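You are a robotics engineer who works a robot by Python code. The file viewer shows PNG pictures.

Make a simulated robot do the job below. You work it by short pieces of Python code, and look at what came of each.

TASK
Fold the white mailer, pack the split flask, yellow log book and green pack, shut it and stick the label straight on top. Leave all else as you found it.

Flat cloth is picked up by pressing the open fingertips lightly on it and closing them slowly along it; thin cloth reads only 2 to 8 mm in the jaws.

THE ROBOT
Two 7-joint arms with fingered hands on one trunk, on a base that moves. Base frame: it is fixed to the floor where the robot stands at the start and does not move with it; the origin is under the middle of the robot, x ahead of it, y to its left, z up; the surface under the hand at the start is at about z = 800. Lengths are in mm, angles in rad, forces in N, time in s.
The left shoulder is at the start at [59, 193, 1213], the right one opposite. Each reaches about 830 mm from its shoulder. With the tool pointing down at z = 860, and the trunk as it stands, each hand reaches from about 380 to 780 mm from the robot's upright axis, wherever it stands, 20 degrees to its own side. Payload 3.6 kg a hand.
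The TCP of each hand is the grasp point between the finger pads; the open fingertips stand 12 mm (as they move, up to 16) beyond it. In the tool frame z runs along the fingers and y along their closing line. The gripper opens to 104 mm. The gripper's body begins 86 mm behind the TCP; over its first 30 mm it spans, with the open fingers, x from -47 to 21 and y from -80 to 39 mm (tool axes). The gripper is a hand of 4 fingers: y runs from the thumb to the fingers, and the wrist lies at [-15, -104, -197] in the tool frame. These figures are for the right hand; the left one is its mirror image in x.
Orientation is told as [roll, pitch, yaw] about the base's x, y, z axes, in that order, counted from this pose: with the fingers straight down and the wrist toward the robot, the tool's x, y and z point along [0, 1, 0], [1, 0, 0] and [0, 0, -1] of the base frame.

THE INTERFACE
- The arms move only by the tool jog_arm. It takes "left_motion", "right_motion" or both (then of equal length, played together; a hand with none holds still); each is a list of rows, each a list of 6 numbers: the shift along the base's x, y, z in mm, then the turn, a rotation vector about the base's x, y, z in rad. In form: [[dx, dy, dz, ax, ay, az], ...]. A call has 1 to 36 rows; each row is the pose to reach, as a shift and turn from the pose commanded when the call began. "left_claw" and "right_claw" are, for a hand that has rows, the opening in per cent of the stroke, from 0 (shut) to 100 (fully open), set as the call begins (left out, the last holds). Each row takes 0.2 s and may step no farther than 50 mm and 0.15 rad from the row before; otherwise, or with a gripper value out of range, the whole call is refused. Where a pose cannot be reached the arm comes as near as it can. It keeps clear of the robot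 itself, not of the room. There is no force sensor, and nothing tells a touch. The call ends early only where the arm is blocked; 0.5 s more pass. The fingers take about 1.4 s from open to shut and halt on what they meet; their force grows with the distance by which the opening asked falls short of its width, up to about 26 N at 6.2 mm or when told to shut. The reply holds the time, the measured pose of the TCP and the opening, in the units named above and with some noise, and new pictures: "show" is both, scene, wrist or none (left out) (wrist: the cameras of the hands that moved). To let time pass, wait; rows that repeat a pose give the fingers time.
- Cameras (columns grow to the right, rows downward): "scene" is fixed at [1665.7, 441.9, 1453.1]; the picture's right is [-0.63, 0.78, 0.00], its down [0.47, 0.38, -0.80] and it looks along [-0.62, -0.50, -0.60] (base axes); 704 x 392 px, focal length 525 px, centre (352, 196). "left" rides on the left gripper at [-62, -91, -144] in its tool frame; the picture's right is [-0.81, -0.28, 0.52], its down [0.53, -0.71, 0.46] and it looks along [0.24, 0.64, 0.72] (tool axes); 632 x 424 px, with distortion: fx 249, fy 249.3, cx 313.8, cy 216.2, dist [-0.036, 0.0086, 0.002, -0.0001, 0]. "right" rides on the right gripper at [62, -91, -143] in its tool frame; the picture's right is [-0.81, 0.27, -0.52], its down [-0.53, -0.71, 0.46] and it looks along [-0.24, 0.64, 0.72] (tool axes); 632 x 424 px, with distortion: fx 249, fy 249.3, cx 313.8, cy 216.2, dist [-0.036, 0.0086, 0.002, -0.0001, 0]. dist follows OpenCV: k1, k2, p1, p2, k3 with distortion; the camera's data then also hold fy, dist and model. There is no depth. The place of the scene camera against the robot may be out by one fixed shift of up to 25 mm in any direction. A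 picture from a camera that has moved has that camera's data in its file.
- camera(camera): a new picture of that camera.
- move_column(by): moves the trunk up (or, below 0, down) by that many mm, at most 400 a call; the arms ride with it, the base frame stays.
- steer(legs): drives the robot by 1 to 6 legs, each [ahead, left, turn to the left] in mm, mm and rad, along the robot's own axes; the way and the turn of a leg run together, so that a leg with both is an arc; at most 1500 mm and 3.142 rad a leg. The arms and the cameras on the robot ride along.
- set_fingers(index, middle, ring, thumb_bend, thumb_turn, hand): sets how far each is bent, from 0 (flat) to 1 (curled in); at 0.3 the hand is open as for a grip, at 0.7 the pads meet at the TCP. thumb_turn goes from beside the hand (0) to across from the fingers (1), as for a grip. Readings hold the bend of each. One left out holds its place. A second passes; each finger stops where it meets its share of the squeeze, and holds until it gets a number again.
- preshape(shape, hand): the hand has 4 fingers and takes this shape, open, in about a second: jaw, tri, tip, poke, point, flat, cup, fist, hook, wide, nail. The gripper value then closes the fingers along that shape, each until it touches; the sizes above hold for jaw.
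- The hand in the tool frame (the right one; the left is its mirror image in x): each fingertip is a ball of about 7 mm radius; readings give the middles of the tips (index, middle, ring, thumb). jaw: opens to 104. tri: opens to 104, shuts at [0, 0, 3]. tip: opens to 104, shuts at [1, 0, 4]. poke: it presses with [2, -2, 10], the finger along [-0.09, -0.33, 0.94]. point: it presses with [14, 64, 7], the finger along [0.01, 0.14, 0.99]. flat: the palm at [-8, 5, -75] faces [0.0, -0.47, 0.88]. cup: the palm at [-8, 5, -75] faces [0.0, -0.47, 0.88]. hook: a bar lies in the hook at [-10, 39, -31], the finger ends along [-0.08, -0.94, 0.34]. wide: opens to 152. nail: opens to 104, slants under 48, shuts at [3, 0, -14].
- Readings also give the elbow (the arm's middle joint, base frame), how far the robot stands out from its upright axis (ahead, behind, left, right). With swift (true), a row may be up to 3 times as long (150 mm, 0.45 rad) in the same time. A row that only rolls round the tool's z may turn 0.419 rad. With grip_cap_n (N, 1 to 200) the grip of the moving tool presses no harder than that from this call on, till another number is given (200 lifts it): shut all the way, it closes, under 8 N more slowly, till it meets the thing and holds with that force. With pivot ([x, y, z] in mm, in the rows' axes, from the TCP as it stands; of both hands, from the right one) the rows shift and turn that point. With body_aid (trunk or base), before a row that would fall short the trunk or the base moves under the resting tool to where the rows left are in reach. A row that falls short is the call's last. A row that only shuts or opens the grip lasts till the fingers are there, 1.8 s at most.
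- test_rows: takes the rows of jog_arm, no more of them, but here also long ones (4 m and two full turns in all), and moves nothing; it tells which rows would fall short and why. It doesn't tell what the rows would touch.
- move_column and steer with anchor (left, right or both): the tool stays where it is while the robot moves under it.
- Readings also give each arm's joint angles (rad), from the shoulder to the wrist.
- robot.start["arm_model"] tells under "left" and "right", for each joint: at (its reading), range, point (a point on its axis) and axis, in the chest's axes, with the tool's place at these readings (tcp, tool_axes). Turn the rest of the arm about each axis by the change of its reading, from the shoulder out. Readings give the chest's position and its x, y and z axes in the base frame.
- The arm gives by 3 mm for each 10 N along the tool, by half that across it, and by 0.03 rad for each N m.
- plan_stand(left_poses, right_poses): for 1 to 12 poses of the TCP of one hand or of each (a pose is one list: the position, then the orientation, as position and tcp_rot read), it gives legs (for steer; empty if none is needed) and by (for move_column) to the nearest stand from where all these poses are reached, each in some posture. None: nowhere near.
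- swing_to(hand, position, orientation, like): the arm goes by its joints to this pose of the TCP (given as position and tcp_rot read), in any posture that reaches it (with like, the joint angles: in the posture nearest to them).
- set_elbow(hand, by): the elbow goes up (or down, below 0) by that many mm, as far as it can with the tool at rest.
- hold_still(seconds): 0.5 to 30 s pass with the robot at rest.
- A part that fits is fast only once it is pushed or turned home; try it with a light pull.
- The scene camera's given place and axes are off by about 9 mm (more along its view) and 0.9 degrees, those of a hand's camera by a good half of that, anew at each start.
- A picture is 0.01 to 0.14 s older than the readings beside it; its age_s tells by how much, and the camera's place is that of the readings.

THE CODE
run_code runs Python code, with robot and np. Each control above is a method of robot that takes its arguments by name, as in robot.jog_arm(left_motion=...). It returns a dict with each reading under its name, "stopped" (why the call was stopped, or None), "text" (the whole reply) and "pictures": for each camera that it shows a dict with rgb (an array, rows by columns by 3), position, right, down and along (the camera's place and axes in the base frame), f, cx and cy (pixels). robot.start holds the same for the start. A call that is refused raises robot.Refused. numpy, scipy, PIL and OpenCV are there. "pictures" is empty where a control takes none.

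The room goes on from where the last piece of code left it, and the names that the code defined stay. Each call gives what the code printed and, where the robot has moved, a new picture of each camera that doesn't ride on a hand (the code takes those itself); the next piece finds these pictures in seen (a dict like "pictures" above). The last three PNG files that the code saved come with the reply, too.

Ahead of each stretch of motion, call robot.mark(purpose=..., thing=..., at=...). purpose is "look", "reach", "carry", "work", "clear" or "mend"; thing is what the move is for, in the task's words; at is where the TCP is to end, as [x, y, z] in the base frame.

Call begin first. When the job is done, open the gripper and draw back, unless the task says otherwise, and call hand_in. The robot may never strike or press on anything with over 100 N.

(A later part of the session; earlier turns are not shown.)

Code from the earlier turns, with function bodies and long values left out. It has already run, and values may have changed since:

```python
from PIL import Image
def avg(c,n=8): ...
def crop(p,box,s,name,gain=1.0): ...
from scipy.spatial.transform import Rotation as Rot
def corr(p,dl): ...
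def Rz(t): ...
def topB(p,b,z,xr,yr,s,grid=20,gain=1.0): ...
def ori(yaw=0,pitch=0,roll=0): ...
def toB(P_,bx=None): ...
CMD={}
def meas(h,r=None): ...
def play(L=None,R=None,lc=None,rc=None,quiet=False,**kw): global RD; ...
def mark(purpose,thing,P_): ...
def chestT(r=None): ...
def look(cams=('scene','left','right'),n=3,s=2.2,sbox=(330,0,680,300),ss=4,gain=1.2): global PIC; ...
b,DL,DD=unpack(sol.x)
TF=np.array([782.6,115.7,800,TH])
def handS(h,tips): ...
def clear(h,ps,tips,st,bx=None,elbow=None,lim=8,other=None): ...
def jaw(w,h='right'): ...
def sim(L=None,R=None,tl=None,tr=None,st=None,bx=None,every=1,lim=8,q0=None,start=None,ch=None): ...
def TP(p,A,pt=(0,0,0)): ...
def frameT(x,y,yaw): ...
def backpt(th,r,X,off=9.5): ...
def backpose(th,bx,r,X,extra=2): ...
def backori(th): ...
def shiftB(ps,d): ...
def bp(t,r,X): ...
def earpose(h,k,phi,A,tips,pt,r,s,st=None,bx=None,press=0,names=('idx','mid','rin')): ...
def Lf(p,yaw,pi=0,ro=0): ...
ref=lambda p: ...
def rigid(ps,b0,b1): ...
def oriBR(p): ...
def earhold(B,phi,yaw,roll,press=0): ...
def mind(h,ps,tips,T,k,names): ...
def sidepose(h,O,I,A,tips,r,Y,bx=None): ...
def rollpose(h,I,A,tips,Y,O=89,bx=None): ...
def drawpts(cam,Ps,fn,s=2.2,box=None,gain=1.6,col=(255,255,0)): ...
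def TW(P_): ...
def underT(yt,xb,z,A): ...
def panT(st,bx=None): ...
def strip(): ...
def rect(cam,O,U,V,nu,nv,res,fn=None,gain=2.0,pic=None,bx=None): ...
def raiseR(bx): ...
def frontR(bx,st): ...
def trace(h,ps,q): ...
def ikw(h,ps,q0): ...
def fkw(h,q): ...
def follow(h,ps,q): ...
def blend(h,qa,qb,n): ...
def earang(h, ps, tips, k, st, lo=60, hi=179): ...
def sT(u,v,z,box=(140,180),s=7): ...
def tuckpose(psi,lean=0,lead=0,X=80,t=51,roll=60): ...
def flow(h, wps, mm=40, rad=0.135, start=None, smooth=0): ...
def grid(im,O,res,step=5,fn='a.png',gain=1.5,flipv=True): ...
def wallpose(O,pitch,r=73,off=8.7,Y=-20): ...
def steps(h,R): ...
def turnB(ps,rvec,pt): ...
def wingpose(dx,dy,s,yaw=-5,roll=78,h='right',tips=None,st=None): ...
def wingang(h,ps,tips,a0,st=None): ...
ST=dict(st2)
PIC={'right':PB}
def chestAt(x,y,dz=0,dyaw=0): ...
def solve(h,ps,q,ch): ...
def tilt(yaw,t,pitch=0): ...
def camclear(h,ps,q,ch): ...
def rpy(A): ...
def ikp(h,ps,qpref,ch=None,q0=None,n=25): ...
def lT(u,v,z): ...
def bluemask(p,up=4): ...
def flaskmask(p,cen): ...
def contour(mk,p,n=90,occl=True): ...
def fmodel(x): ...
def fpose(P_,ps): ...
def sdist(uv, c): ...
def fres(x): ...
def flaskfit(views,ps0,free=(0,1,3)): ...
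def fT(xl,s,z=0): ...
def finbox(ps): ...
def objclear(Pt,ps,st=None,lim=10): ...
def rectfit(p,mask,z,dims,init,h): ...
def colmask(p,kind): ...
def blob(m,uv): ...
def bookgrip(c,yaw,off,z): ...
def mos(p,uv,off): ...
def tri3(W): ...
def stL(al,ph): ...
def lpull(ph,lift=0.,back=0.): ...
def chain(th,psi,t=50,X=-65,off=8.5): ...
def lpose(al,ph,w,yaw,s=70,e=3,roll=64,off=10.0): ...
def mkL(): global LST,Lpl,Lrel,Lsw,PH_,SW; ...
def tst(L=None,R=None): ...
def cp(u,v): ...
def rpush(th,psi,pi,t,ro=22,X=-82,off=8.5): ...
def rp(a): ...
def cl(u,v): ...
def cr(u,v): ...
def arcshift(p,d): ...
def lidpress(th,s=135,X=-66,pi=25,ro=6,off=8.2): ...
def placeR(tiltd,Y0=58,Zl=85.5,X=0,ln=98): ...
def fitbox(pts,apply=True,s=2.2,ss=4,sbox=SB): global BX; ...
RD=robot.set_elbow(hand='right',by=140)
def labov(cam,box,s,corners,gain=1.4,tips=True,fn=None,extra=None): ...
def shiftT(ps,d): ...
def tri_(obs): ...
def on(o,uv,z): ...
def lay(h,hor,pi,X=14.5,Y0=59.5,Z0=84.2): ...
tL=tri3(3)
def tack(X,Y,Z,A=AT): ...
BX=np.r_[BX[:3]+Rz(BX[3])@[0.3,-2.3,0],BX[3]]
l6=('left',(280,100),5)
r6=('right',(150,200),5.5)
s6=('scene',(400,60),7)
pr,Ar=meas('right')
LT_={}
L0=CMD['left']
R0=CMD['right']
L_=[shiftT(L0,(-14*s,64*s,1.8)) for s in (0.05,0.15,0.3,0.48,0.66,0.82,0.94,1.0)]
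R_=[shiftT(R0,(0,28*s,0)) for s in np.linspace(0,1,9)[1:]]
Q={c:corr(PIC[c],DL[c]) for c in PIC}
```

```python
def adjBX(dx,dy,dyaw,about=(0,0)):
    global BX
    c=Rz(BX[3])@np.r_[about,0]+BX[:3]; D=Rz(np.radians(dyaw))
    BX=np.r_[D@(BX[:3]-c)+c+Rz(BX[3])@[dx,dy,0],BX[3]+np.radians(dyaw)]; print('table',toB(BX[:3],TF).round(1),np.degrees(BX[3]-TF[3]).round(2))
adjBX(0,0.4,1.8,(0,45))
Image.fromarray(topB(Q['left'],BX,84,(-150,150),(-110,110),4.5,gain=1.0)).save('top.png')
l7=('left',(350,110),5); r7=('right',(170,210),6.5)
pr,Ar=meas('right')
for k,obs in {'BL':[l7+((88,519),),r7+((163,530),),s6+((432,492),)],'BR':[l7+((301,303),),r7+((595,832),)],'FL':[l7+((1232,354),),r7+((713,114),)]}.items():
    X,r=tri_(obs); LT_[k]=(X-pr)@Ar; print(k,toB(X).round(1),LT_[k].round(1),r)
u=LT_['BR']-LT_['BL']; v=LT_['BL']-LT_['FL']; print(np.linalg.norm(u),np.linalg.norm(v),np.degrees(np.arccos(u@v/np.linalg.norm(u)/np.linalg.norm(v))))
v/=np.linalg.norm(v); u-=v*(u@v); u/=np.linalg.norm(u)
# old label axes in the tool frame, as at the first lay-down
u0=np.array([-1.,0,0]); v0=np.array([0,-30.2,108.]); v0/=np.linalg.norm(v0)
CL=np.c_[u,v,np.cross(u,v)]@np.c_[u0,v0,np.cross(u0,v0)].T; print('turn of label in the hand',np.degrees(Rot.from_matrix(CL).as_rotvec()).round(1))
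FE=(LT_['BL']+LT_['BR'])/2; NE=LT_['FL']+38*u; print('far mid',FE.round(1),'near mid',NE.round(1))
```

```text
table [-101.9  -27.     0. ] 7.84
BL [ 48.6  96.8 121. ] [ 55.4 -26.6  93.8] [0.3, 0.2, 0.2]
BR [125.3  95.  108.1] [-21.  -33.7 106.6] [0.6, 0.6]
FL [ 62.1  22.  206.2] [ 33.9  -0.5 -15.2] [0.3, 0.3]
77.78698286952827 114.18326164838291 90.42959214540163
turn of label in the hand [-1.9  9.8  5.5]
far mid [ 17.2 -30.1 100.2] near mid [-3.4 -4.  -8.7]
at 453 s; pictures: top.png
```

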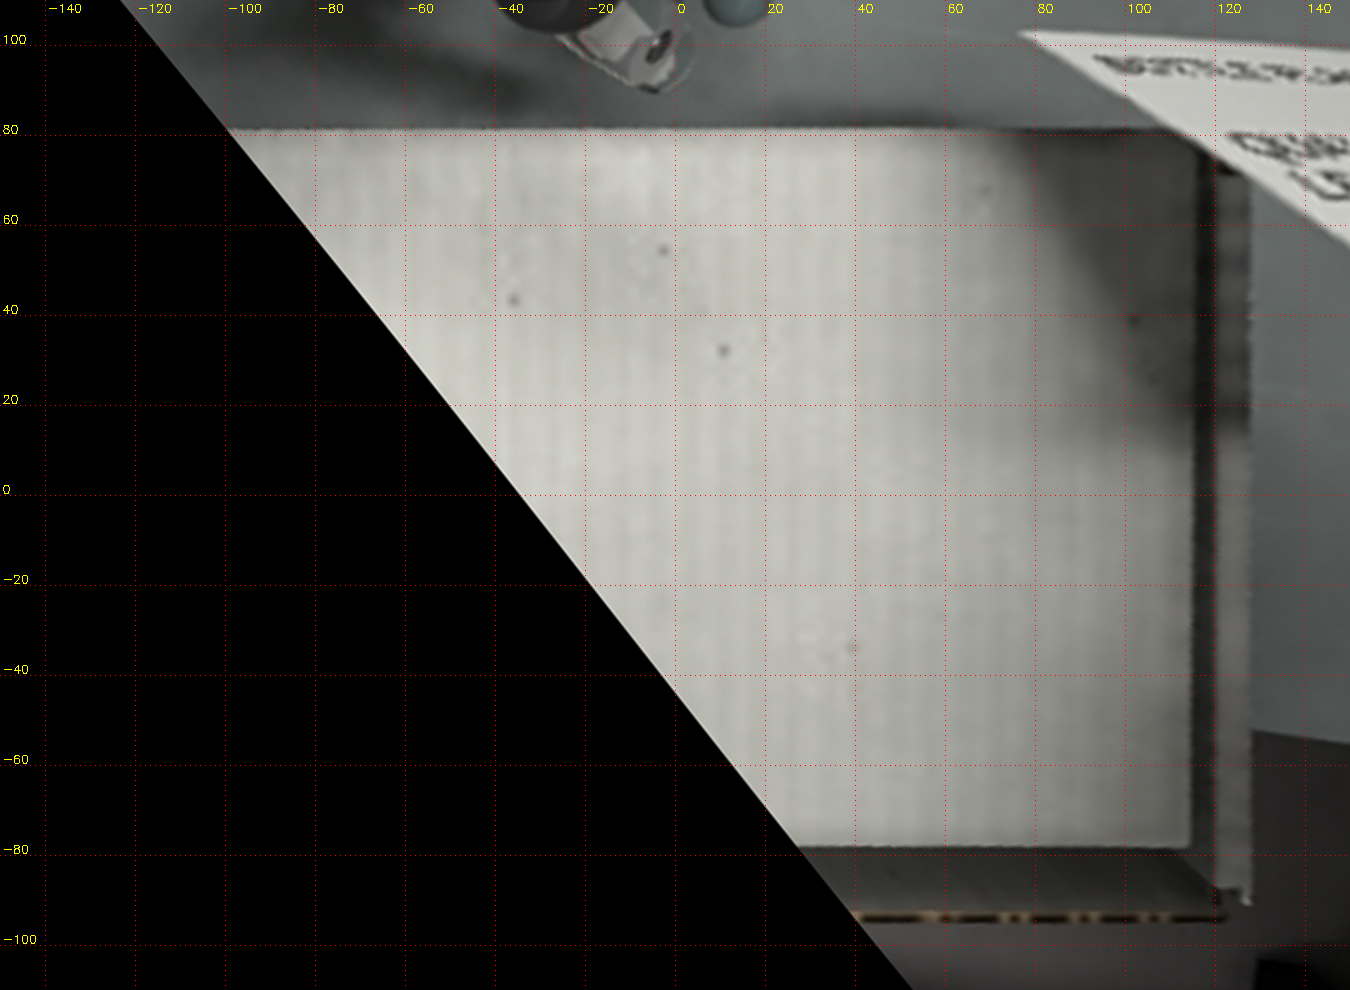

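```python
NE0=np.array([-1.3,-1.3,-9.2])
def lay2(h,hor,pi,X=12.0,Y0=59.5,Z0=84.2):
    p,A=lay(h,hor,pi,X,Y0,Z0); A2=A@CL.T; return (p+A@NE0-A2@NE,A2)
qL=np.array(RD['left_joint angles'])
for A_ in [(-30,8,-52),(-30,5,-58),(-40,10,-50),(-45,10,-55),(-20,8,-55)]:
    s=str(A_)
    for Y in (34,2,-36):
        ps=tack(12,Y,84.5,ori(*A_)); q,e=ikp('left',ps,qL); s+=f' | e{e:.0f} {q.round(1)}'
    print(s,camclear('left',ps,q,chestT())[0],(toB(tL@ps[1].T+ps[0])[[0,3]]-[12,-36,91.5]).round(0).tolist())
    ps=tack(12,34,84.5,ori(*A_)); sim([ps],[lay2(28,99,54)],tl=tL,lim=18,q0={'left':q,'right':np.array(RD['right_joint angles'])})
A1=flow('right',[lay2(105,84,63),lay2(92,78.5,64)+(14,),lay2(81,76.5,64)+(10,)],mm=26)
A2=[lay2(*a) for a in ((75,76.3,64),(70,77,64),(63,83,63.5),(56,88.3,63),(49,92.6,62),(43,95.5,61),(37,97.5,59),(32,98.6,56.5),(28,99,54))]
A3=[shiftB(A2[-1],d) for d in ((0,-10,0),(0,-20,1),(0,-30,5),(0,-42,16))]
print(len(A1),tst(R=A1+A2+A3)); q=sim(R=A1+A2+A3,lim=18,every=2)
```

```text
(-30, 8, -52) | e0 [ 0.4  1.2 -0.1  2.2  1.8 -0.6  0.3] | e0 [ 0.2  1.1  0.1  2.3  1.6 -0.6  0.4] | e0 [ 0.1  0.9  0.2  2.4  1.5 -0.7  0.4] 63 [[8.0, -7.0, 13.0], [-5.0, -18.0, 5.0]]
0  L q4=2.2 q6=-0.7 {L: mid6:0o} R q4=2.2 q6=-1.7 {F: th3:15i, L: th4:14o, T: th3:16i}
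(-30, 5, -58) | e0 [ 0.4  1.1 -0.1  2.1  1.9 -0.7  0.3] | e0 [ 0.2  1.1  0.1  2.3  1.8 -0.7  0.3] | e0 [ 0.1  0.9  0.2  2.4  1.7 -0.7  0.4] 61 [[7.0, -6.0, 15.0], [-5.0, -17.0, 6.0]]
0  L q4=2.1 q6=-0.8 {B: ring1:12i, L: mid6:0o} R q4=2.2 q6=-1.7 {F: th3:15i, L: th4:14o, T: th3:16i}
(-40, 10, -50) | e0 [ 0.5  1.1 -0.1  2.1  1.9 -0.8  0.1] | e0 [ 0.4  1.1  0.   2.2  1.9 -0.8  0.1] | e0 [ 0.2  1.   0.2  2.3  1.7 -0.8  0.2] 54 [[7.0, -9.0, 13.0], [-8.0, -17.0, 4.0]]
0  L q4=2.1 q6=-0.9 {B: ring2:15i, L: mid6:0o} R q4=2.2 q6=-1.7 {F: th3:15i, L: th4:14o, T: th3:16i}
(-45, 10, -55) | e0 [ 0.6  1.  -0.1  2.   2.  -1.  -0.1] | e0 [ 0.5  1.  -0.1  2.1  2.  -0.9 -0. ] | e0 [ 0.3  1.   0.1  2.2  2.  -0.9 -0. ] 45 [[5.0, -9.0, 14.0], [-10.0, -16.0, 4.0]]
0  L q4=2.0 q6=-1.0 {B: ring2:11i, L: mid6:0o} R q4=2.2 q6=-1.7 {F: th3:15i, L: th4:14o, T: th3:16i}
(-20, 8, -55) | e0 [ 0.2  1.2 -0.   2.3  1.4 -0.4  0.7] | e0 [ 0.1  1.   0.2  2.4  1.3 -0.6  0.6] | e7 [-0.   0.9  0.3  2.5  1.4 -0.7  0.5] 69 [[9.0, -5.0, 14.0], [-2.0, -18.0, 5.0]]
0  L q4=2.3 q6=-0.7 {L: mid6:0o, other: th4-idx6:24} R q4=2.2 q6=-1.7 {F: th3:15i, L: th4:14o, T: th3:16i, other: idx6-th4:24}
7 every row is in reach
0  R q4=2.4 q6=-1.6 {}
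2  R q4=2.3 q6=-1.7 {}
4  R q4=2.3 q6=-1.7 {}
6  R q4=2.2 q6=-1.7 {}
8  R q4=2.2 q6=-1.7 {}
10  R q4=2.2 q6=-1.7 {}
12  R q4=2.2 q6=-1.7 {}
14  R q4=2.2 q6=-1.7 {F: th3:17i, L: th4:17o}
16  R q4=2.2 q6=-1.7 {F: th3:13i, L: th4:14o, T: th4:15i}
18  R q4=2.3 q6=-1.8 {F: th4:16o}
19  R q4=2.3 q6=-1.8 {}
at 453 s; pictures: scene
```

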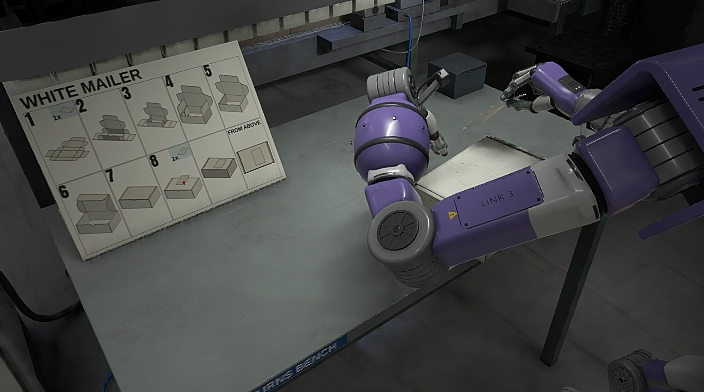

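```python
AT3=ori(-42,7,-50)
L_=flow('left',[tack(-14,112,100,ori(-36,-6,-37)),tack(-50,84,114,ori(-40,2,-45)),tack(-62,56,112,AT3)],mm=18)
print(len(L_),steps('left',L_),steps('right',A1),tst(L_,A1)); sim(L_,A1,lim=12)
mark('carry','label',A2[-1])
play(L_,A1); print(RD['right_fingertips'])
look(['scene','left','right'],8,sbox=(400,80,600,240),ss=7,gain=1.0)
crop(PIC['left'],(300,130,600,400),4.4,'left.png',1.0)
crop(PIC['right'],(130,210,380,400),5.5,'right.png',1.4)
```

```text
6 [16.85  0.07] [22.62  0.05] every row is in reach
0  L q4=1.9 q6=-1.3 {} R q4=2.4 q6=-1.6 {}
1  L q4=1.9 q6=-1.2 {} R q4=2.4 q6=-1.6 {}
2  L q4=1.9 q6=-1.2 {} R q4=2.3 q6=-1.7 {}
3  L q4=1.9 q6=-1.1 {} R q4=2.3 q6=-1.7 {}
4  L q4=1.9 q6=-1.1 {} R q4=2.3 q6=-1.7 {}
5  L q4=1.9 q6=-1.1 {} R q4=2.2 q6=-1.7 {}
6  L q4=1.9 q6=-1.1 {} R q4=2.2 q6=-1.7 {}
left tcp [-66.4  49.3 127.5] err [0.1 2.2 0.6] [-2.  3.  5.] w 2.2 bend [0.68, 0.69, 0.95, 0.69, 1.0] elbow [-391. -184.  168.]
   tips [[-54.9, 49.7, 133.5], [-61.6, 58.1, 119.8], [-115.7, 81.3, 142.3], [-71.1, 40.4, 124.3]] q [ 0.48  1.05  0.17  1.93  2.01 -1.15 -0.  ]
right tcp [  9.9 -16.8 166.2] err [-1.2 -0.9 -0.9] [ 0. -4. -3.] w 0.1 bend [0.7, 0.71, 1.0, 0.68, 1.0] elbow [ 264. -246.   53.]
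   tips [[1.7, -9.7, 166.7], [19.8, -12.6, 167.8], [23.3, -77.7, 193.3], [9.9, -18.4, 156.5]] q [ 1.11  0.04 -1.6   2.21 -1.14 -1.62  0.91]
t 454.9 stopped None chest [  43. -364.  331.] {"left joints allow a turn about the tool's z of": [1.92, -3.491], "right joints allow a turn about the tool's z of": [1.047, -3.491]}
[[8.8, 4.6, 4.6], [-9.5, 2.4, 4.7], [-24.3, -6.3, -63.1], [1.5, -9.2, 3.0]]
at 455 s; pictures: scene, scene.png, left.png, right.png
```

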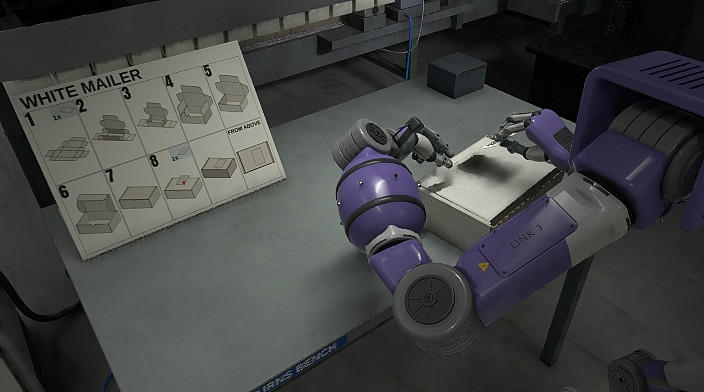

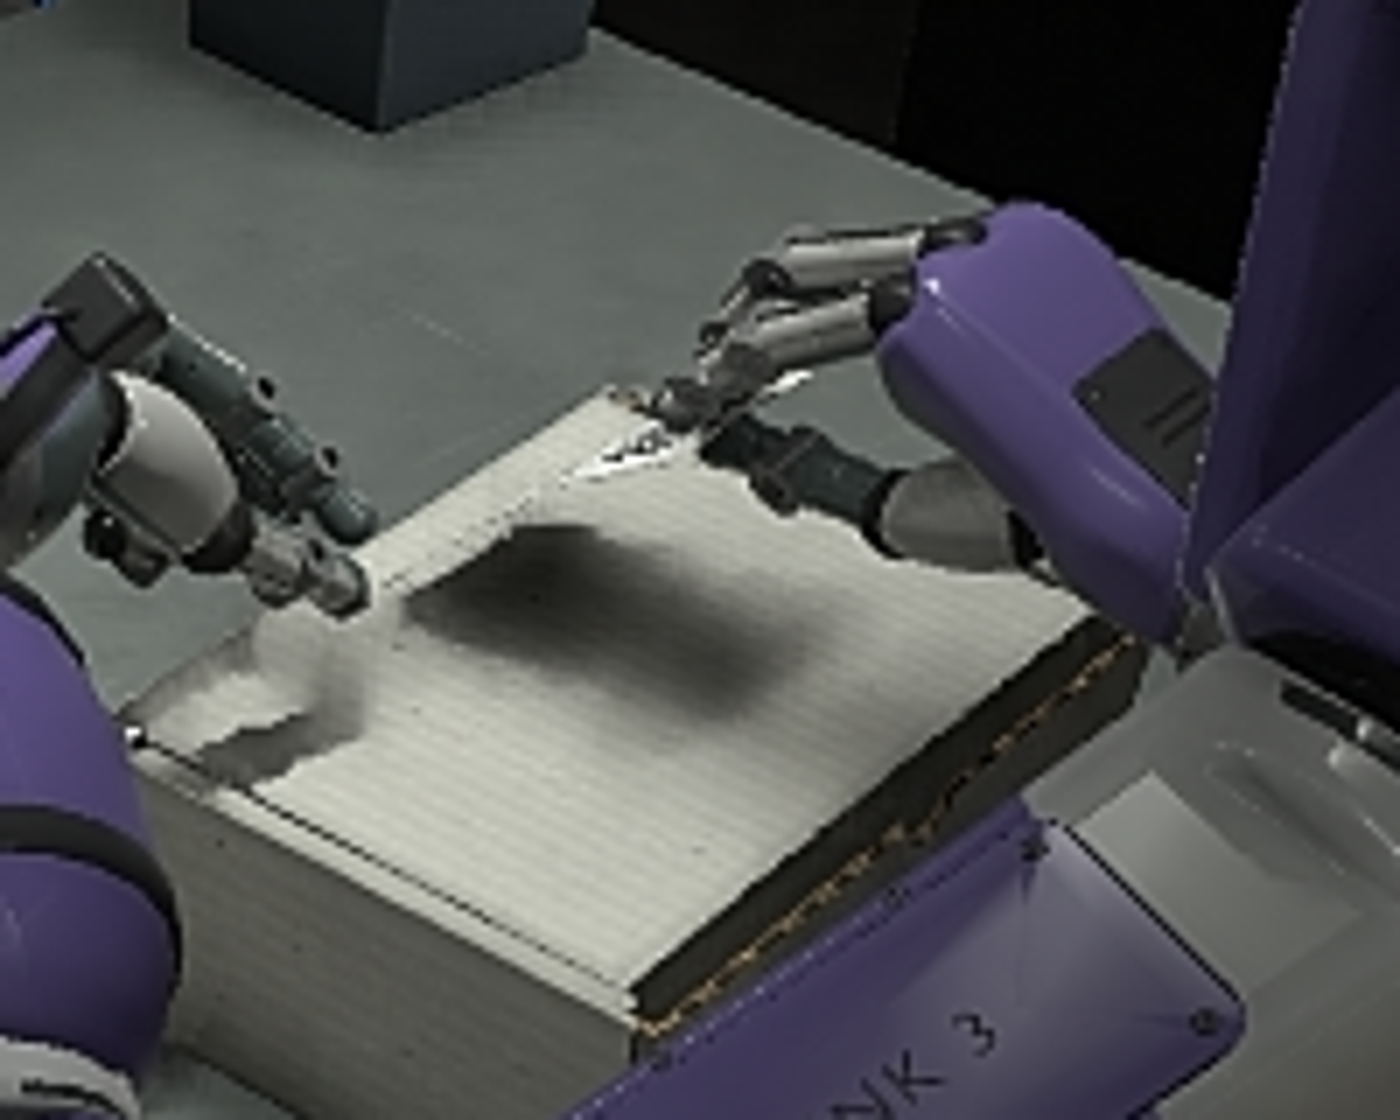

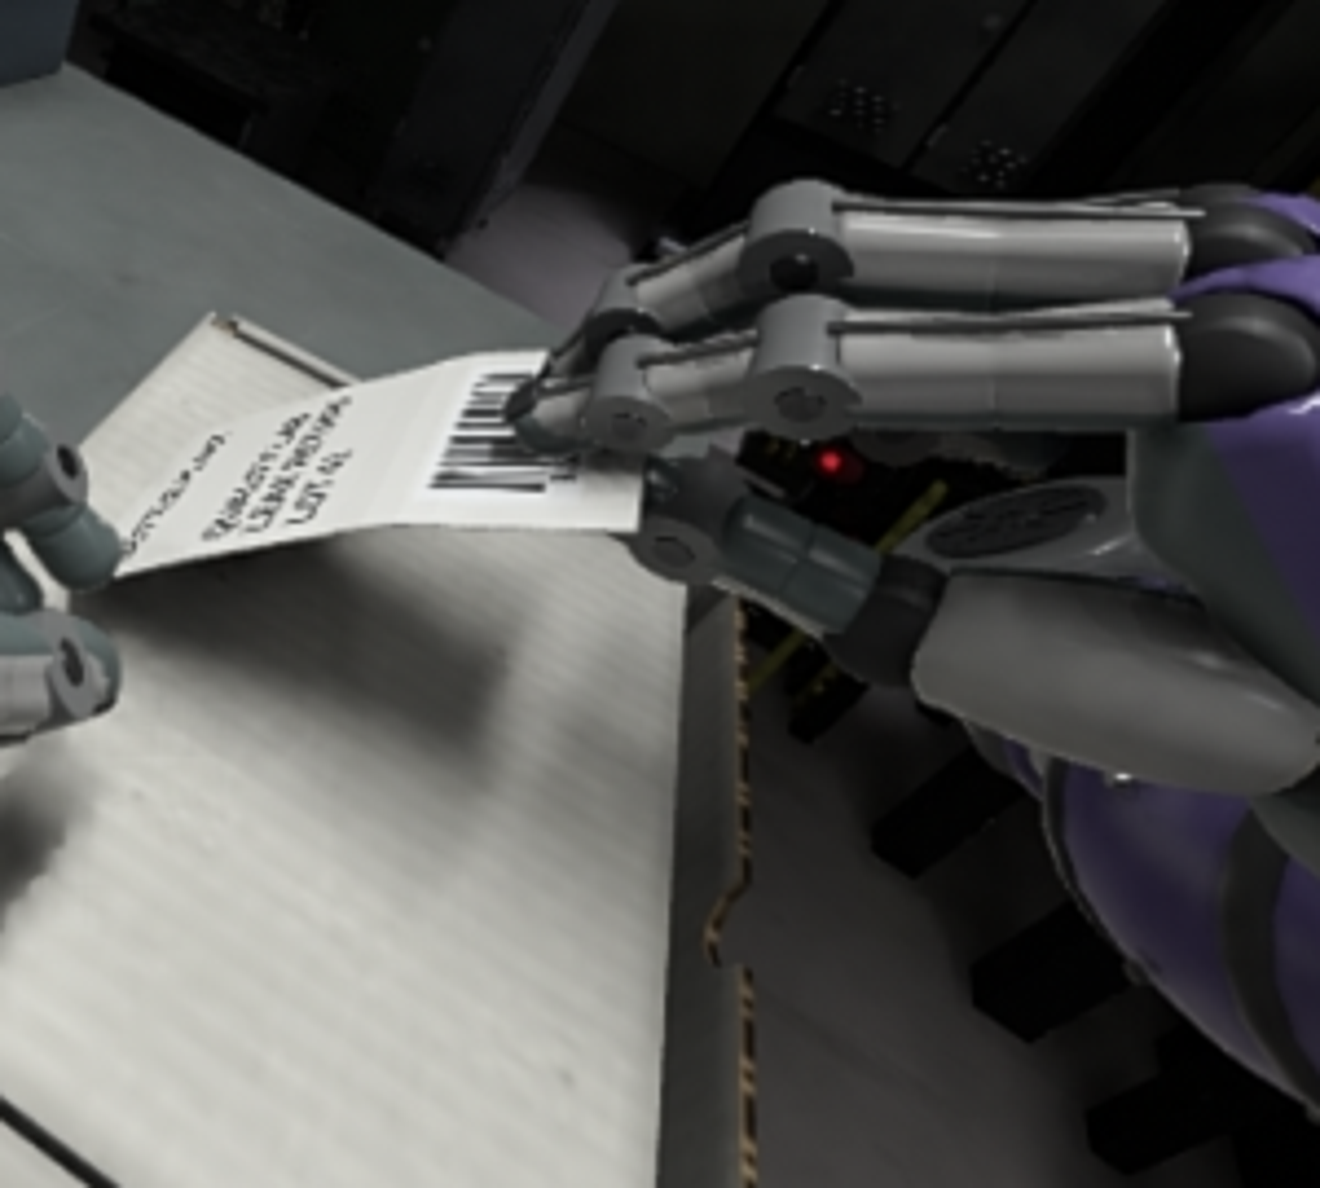

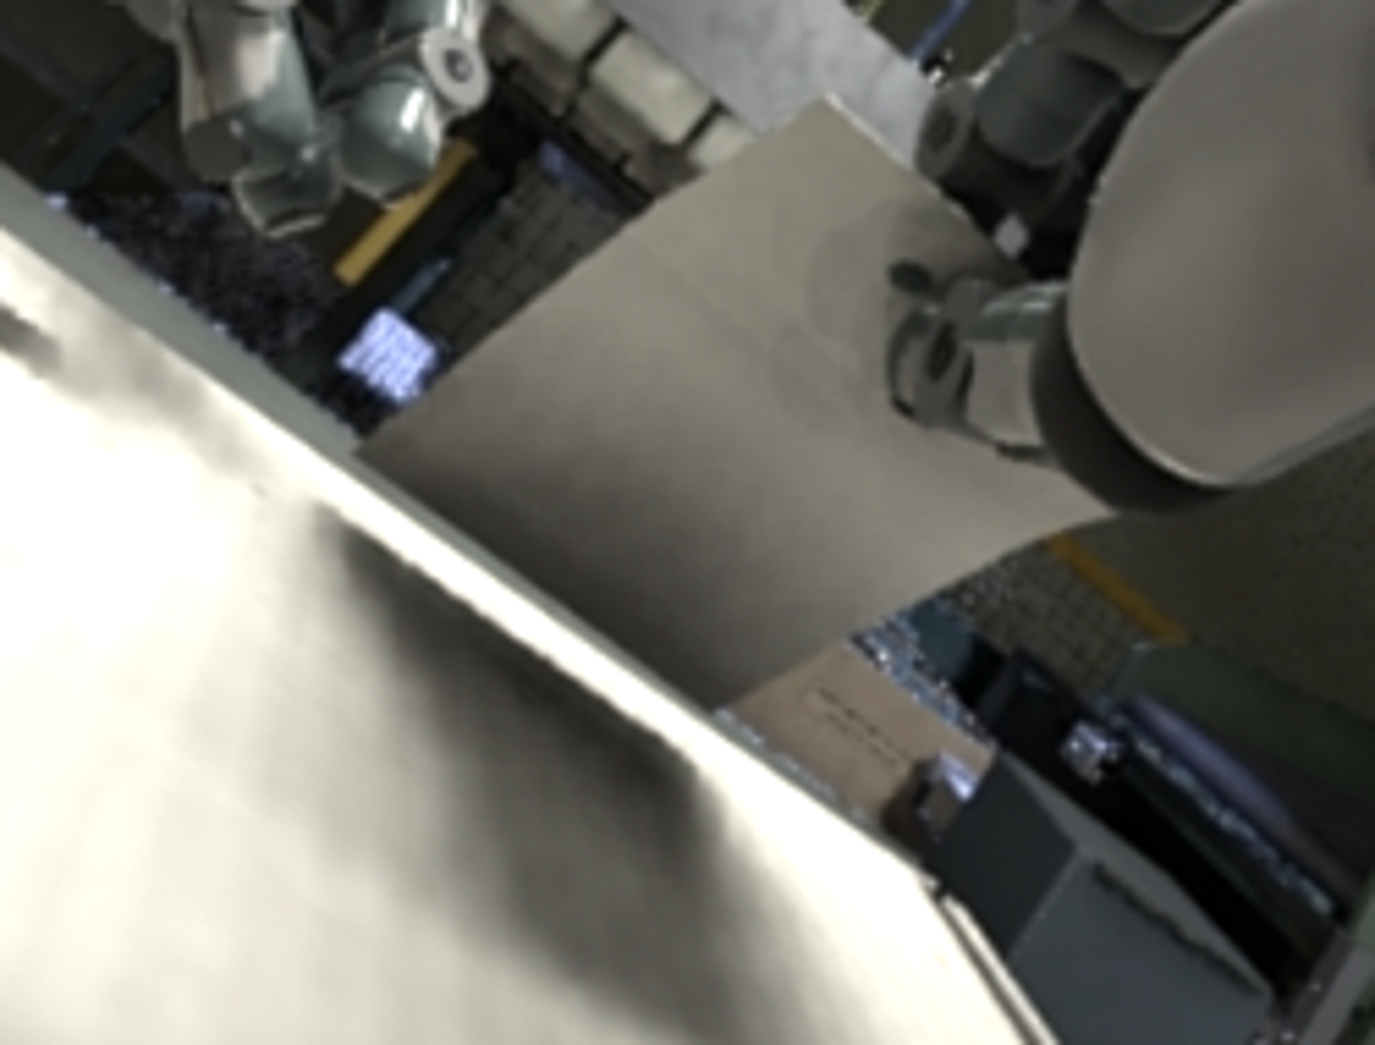

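```python
for c in PIC: PIC[c]=avg(c,10)
crop(PIC['scene'],(400,120,590,270),7.4,'scene.png',1.3)
crop(PIC['left'],(0,0,632,424),2.2,'left.png',1.1)
crop(PIC['right'],(0,0,632,424),2.2,'right.png',1.1)
print(RD['left_elbow'],toB(RD['left_elbow'],TF))
```

```text
[1296.9, 256.1, 967.7] [-464.14 -262.27  167.7 ]
at 455 s; pictures: scene.png, left.png, right.png
```

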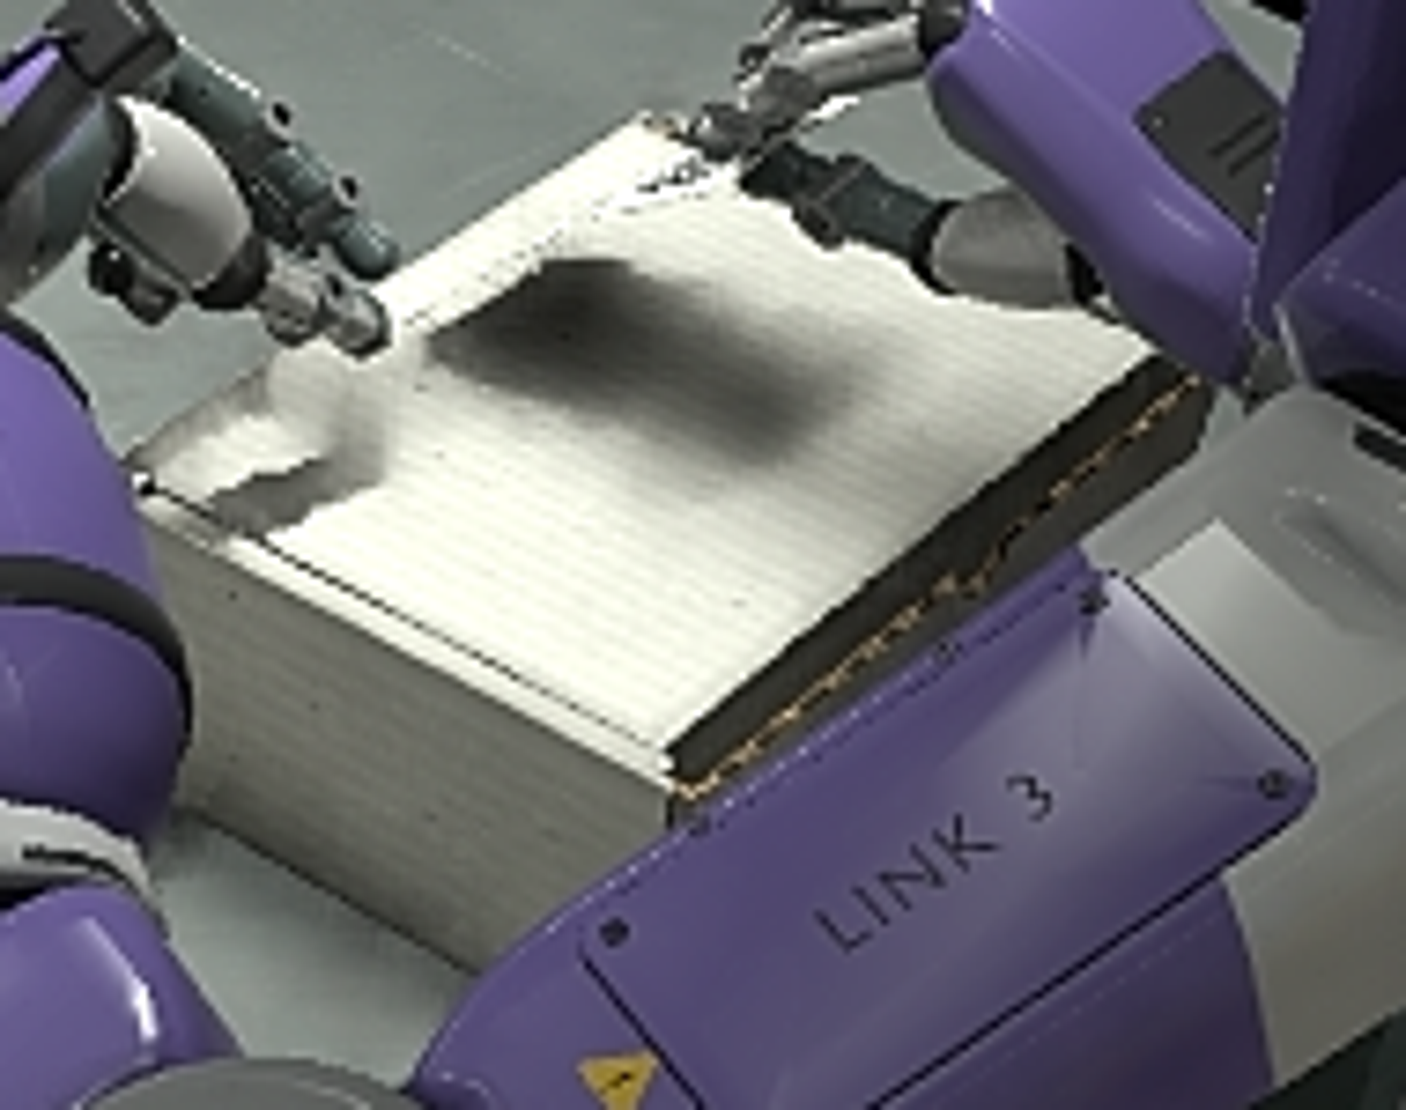

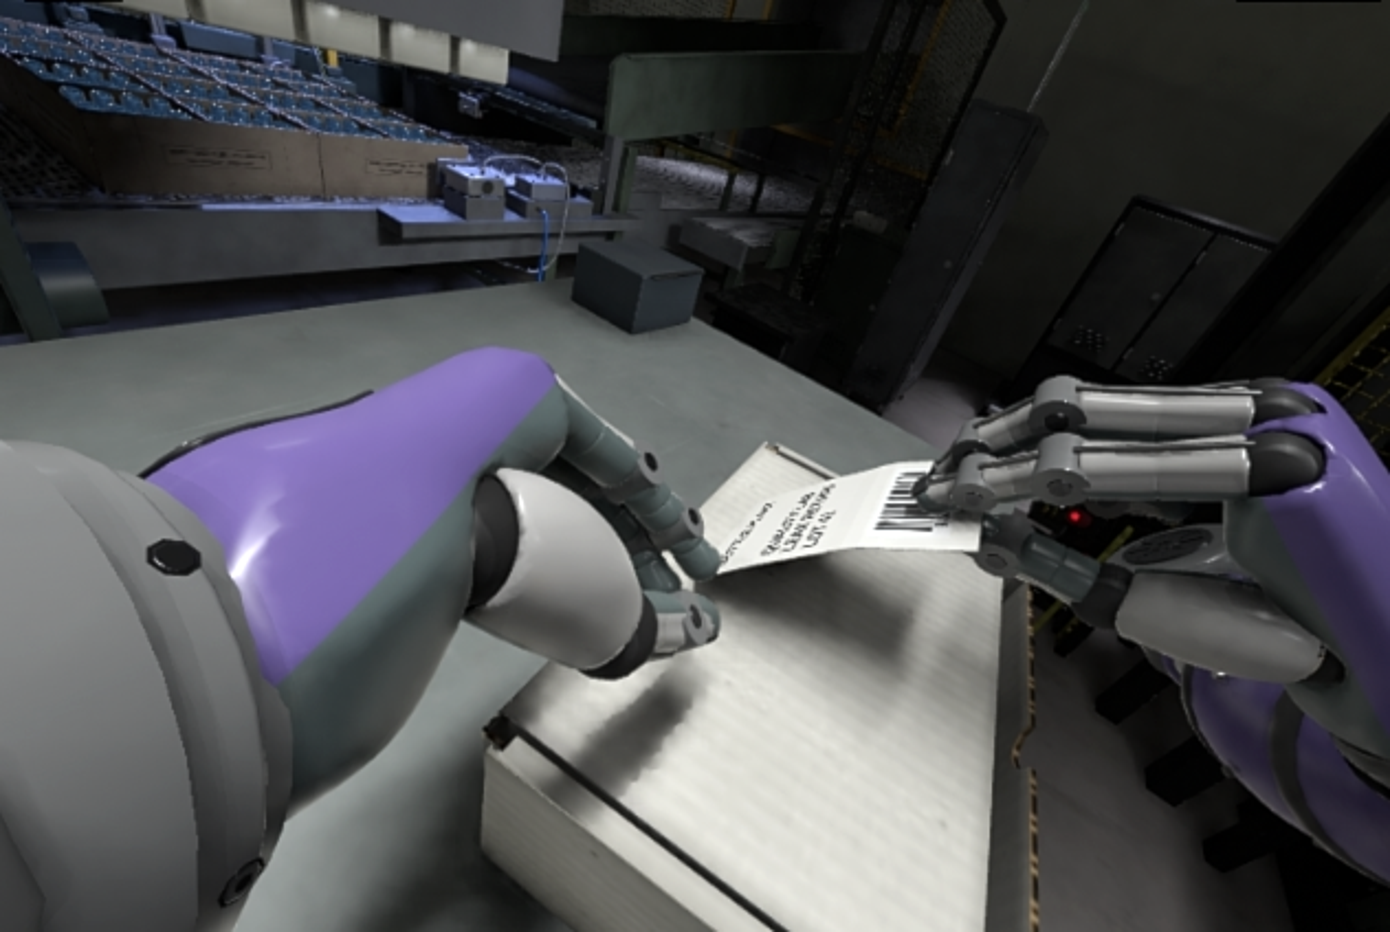

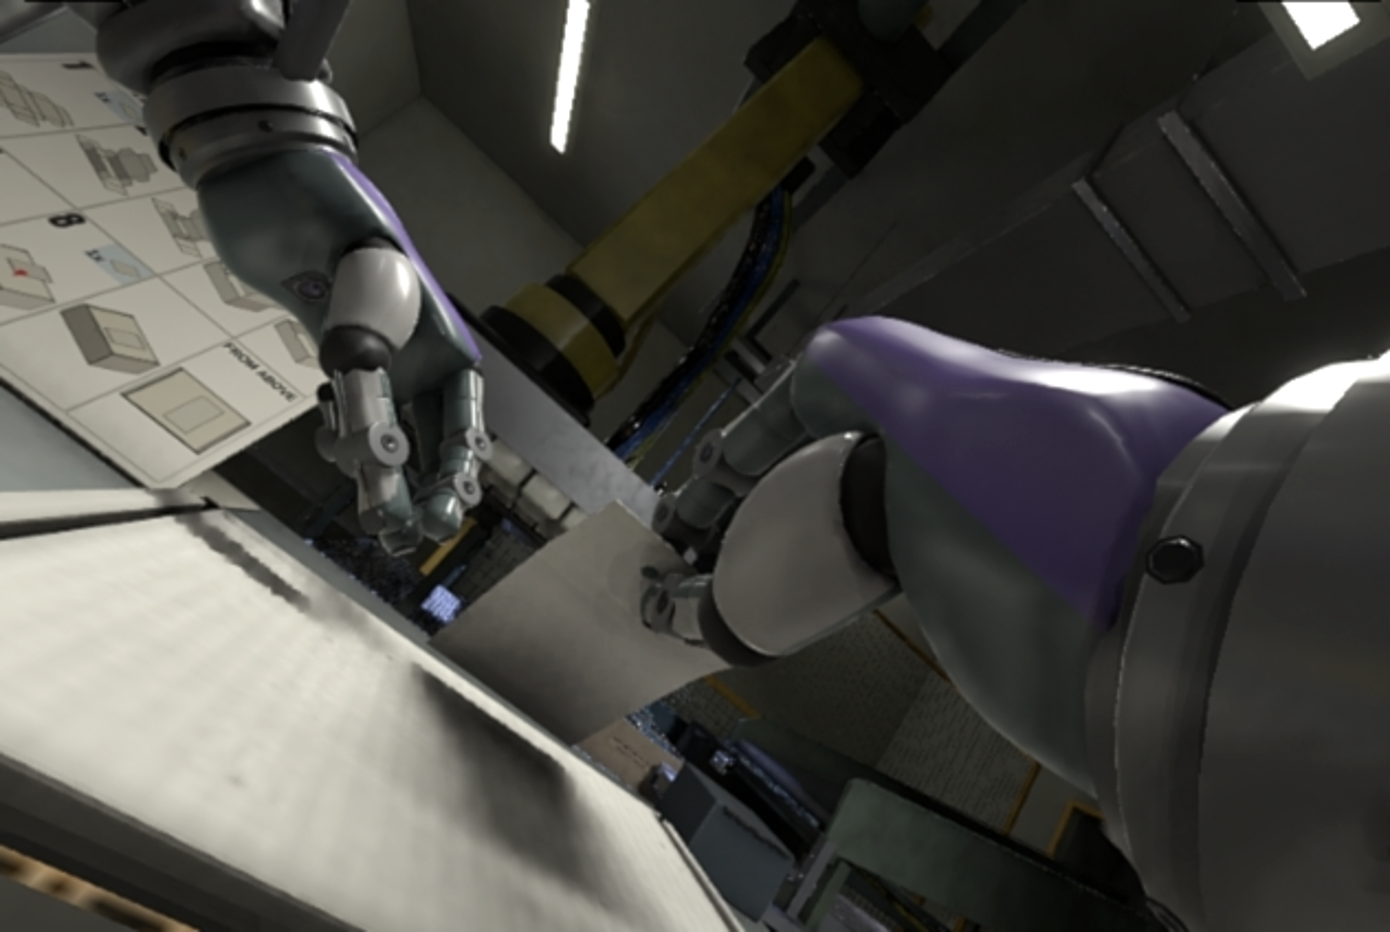

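```python
Q={c:corr(PIC[c],DL[c]) for c in PIC}
lf=('left',(0,0),2.2); rf=('right',(0,0),2.2); s8=('scene',(400,120),7.4); l8=('left',(300,130),4.4); r8=('right',(130,210),5.5)
print('side wall back top',on(lf,(487,744),86).round(1),'base BL',on(lf,(481,848),0).round(1),'back wall top L',on(lf,(484,729),85).round(1))
print('side wall front top',on(s8,(665,790),86).round(1),'front wall top',on(s8,(680,798),86).round(1),on(s8,(1200,378),86).round(1),on(lf,(1034,900),86).round(1),on(lf,(1030,640),86).round(1))
print('lid front',on(s8,(665,752),80.5).round(1),on(lf,(988,900),80.5).round(1),on(lf,(1002,590),80.5).round(1))
print('base left edge',on(s8,(180,810),0).round(1),on(s8,(470,970),0).round(1))
for k,obs in {'BR':[l8+((208,428),),r8+((715,712),)],'FL':[l8+((637,531),),r8+((826,93),)],'hingeL':[l8+((385,525),),r8+((660,195),)]}.items():
    X,r=tri_(obs); print(k,toB(X).round(1),r)
pr,Ar=meas('right'); print({k:toB(pr+Ar@v).round(1).tolist() for k,v in LT_.items()})
print('BL from right',on(r8,(357,450),95).round(1),on(r8,(715,712),95).round(1))
Image.fromarray(topB(Q['left'],BX,84,(-150,150),(-110,110),4.5,gain=1.0)).save('top.png')
Image.fromarray(topB(Q['scene'],BX,84,(-150,150),(-110,110),4.5,gain=1.0)).save('top2.png')
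```

```text
side wall back top [-125.3   76.4   86. ] base BL [-124.3   76.8    0. ] back wall top L [-122.    80.9   85. ]
side wall front top [-128.6  -91.7   86. ] front wall top [-128.7  -95.6   86. ] [105.5 -97.9  86. ] [-63.  -91.8  86. ] [ 64.4 -91.5  86. ]
lid front [-111.1  -81.1   80.5] [-68.6 -80.2  80.5] [103.1 -79.3  80.5]
base left edge [-126.1   40.9    0. ] [-123.9  -47.4    0. ]
BR [50.2 56.6 91.7] [1.3, 1.3]
FL [-26.5 -24.2 168.2] [0.2, 0.2]
hingeL [-27.2   8.8 148.1] [1.2, 1.2]
{'BL': [-25.4, 58.8, 91.2], 'BR': [52.4, 58.1, 91.9], 'FL': [-25.9, -26.6, 167.1]}
BL from right [-28.8  43.2  95. ] [39.4 36.2 95. ]
at 455 s; pictures: top.png, top2.png
```

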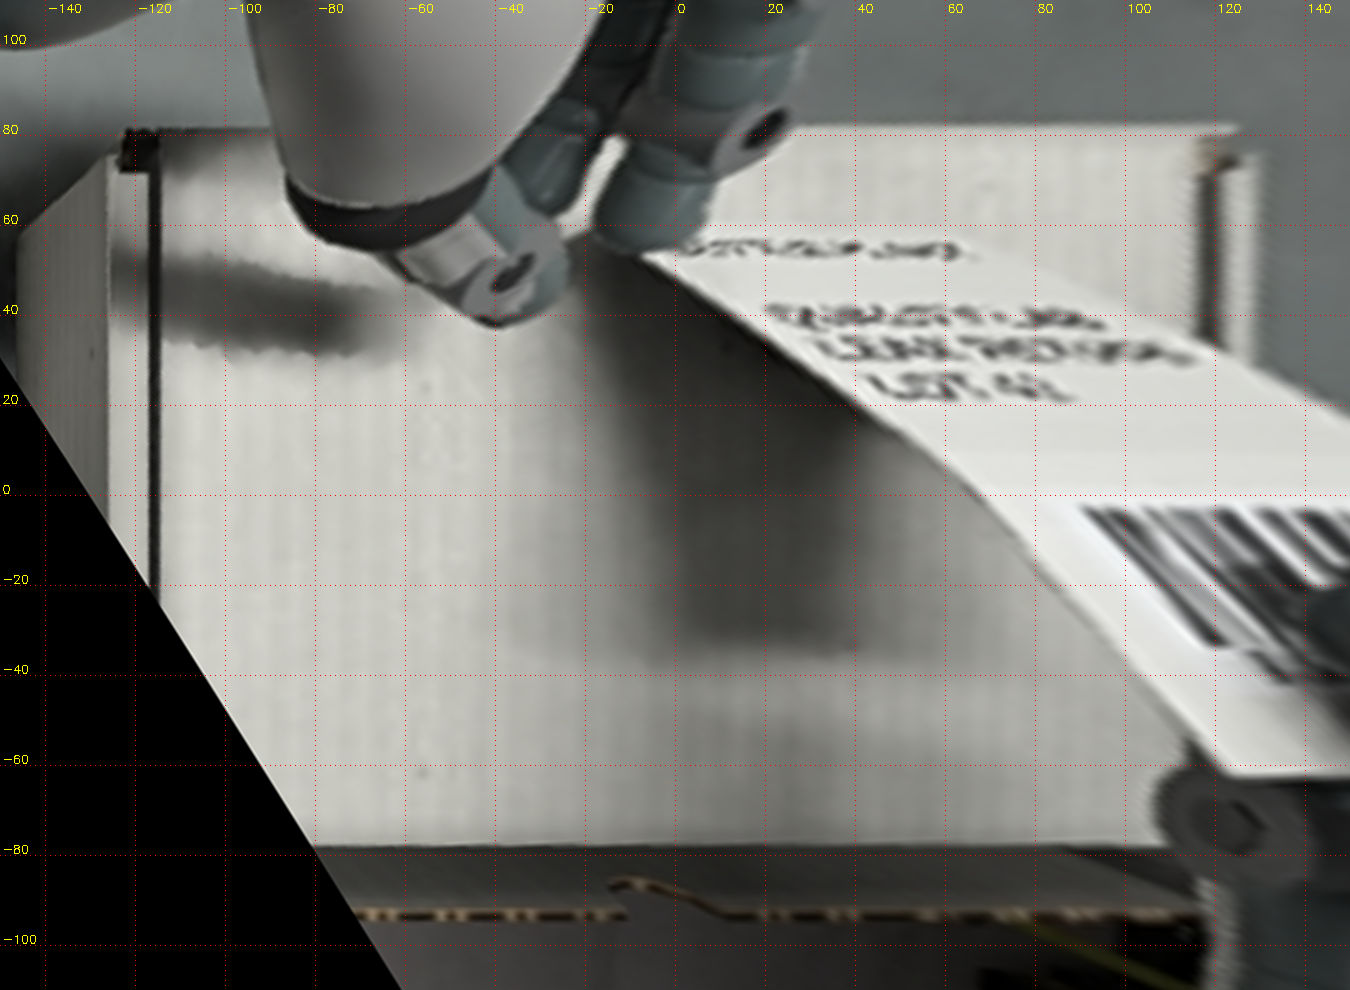

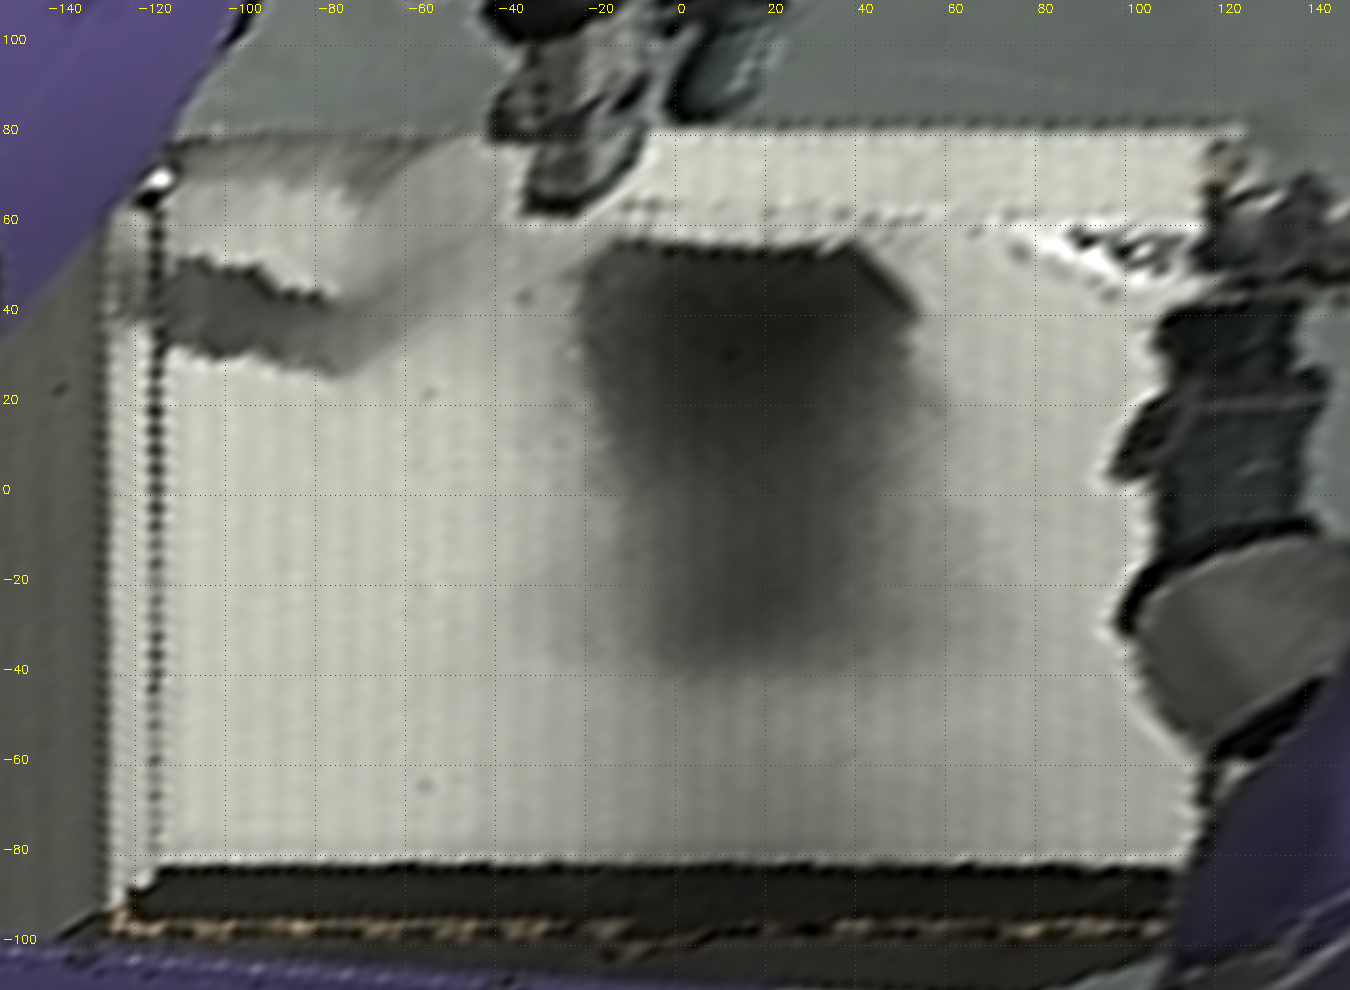

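```python
A2=[turnB(lay2(*a),(0,0,0.4),(12,59,84)) for a in ((75,76.3,64),(70,77,64),(63,83,63.5),(56,88.3,63),(49,92.6,62),(43,95.5,61),(37,97.5,59),(32,98.6,56.5),(28,99,54))]
R_=A2+[A2[-1]]*3
L0=CMD['left']
L_=[L0]*4+[tack(-52,52,112,AT3),tack(-32,45,110,AT3),tack(-10,38,105,AT3),tack(5,34.5,98,AT3),tack(11,33,91,AT3),tack(11,33,86,AT3),tack(11,33,82.5,AT3),tack(11,33,80,AT3)]
print(len(L_),len(R_),tst(L_,R_)); sim(L_,R_,st={**ST,'F':82.5},lim=14)
mark('carry','label',A2[-1])
play(L_,R_); print(RD['left_fingertips'],RD['right_fingertips'])
look(['scene','left','right'],8,sbox=(400,100,600,260),ss=7,gain=1.0)
crop(PIC['left'],(260,150,600,424),4,'left.png',1.0)
crop(PIC['right'],(60,150,380,394),4.4,'right.png',1.2)
```

```text
12 12 every row is in reach
0  L q4=1.9 q6=-1.2 {} R q4=2.2 q6=-1.6 {}
1  L q4=1.9 q6=-1.2 {} R q4=2.2 q6=-1.6 {}
2  L q4=1.9 q6=-1.2 {} R q4=2.2 q6=-1.6 {}
3  L q4=1.9 q6=-1.2 {} R q4=2.2 q6=-1.6 {}
4  L q4=2.0 q6=-1.1 {} R q4=2.2 q6=-1.6 {}
5  L q4=2.0 q6=-1.1 {} R q4=2.2 q6=-1.6 {}
6  L q4=2.1 q6=-1.0 {} R q4=2.2 q6=-1.6 {}
7  L q4=2.1 q6=-1.0 {L: mid6:14o} R q4=2.2 q6=-1.6 {}
8  L q4=2.1 q6=-1.0 {L: mid6:7o} R q4=2.2 q6=-1.7 {L: th6:14o}
9  L q4=2.1 q6=-1.0 {L: mid6:2o} R q4=2.2 q6=-1.7 {L: th6:14o}
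10  L q4=2.1 q6=-1.0 {B: ring2:13i, L: mid6:-2o} R q4=2.2 q6=-1.7 {L: th6:14o}
11  L q4=2.1 q6=-1.0 {B: ring2:12i, L: mid6:-4o} R q4=2.2 q6=-1.7 {L: th6:14o}
left tcp [ 8.1 25.9 99.6] err [1.5 1.8 4.7] [ 4. -8.  4.] w 2.4 bend [0.68, 0.7, 0.95, 0.69, 1.0] elbow [-372. -176.  148.]
   tips [[19.5, 26.3, 105.8], [11.9, 33.9, 93.0], [-41.3, 57.9, 114.1], [3.4, 17.0, 96.3]] q [ 0.58  0.98 -0.08  2.07  1.82 -0.96  0.14]
right tcp [ 10.8 -39.2 113.9] err [-1. -1.  0.] [1. 2. 1.] w 0.1 bend [0.7, 0.71, 1.0, 0.68, 1.0] elbow [ 267. -269.   42.]
   tips [[2.5, -32.1, 113.2], [20.7, -34.7, 114.6], [24.9, -94.3, 151.0], [10.7, -42.4, 104.6]] q [ 1.02  0.08 -1.62  2.22 -1.07 -1.65  0.91]
t 457.8 stopped None chest [  41. -364.  329.] {"left joints allow a turn about the tool's z of": [2.967, -3.491], "right joints allow a turn about the tool's z of": [1.222, -3.491]}
[[-9.2, 8.6, 3.1], [7.5, 7.6, 3.0], [25.3, -7.1, -54.6], [0.0, -10.1, 3.2]] [[8.8, 4.6, 4.6], [-9.5, 2.4, 4.7], [-24.3, -6.3, -63.1], [1.5, -9.2, 3.0]]
at 458 s; pictures: scene, scene.png, left.png, right.png
```

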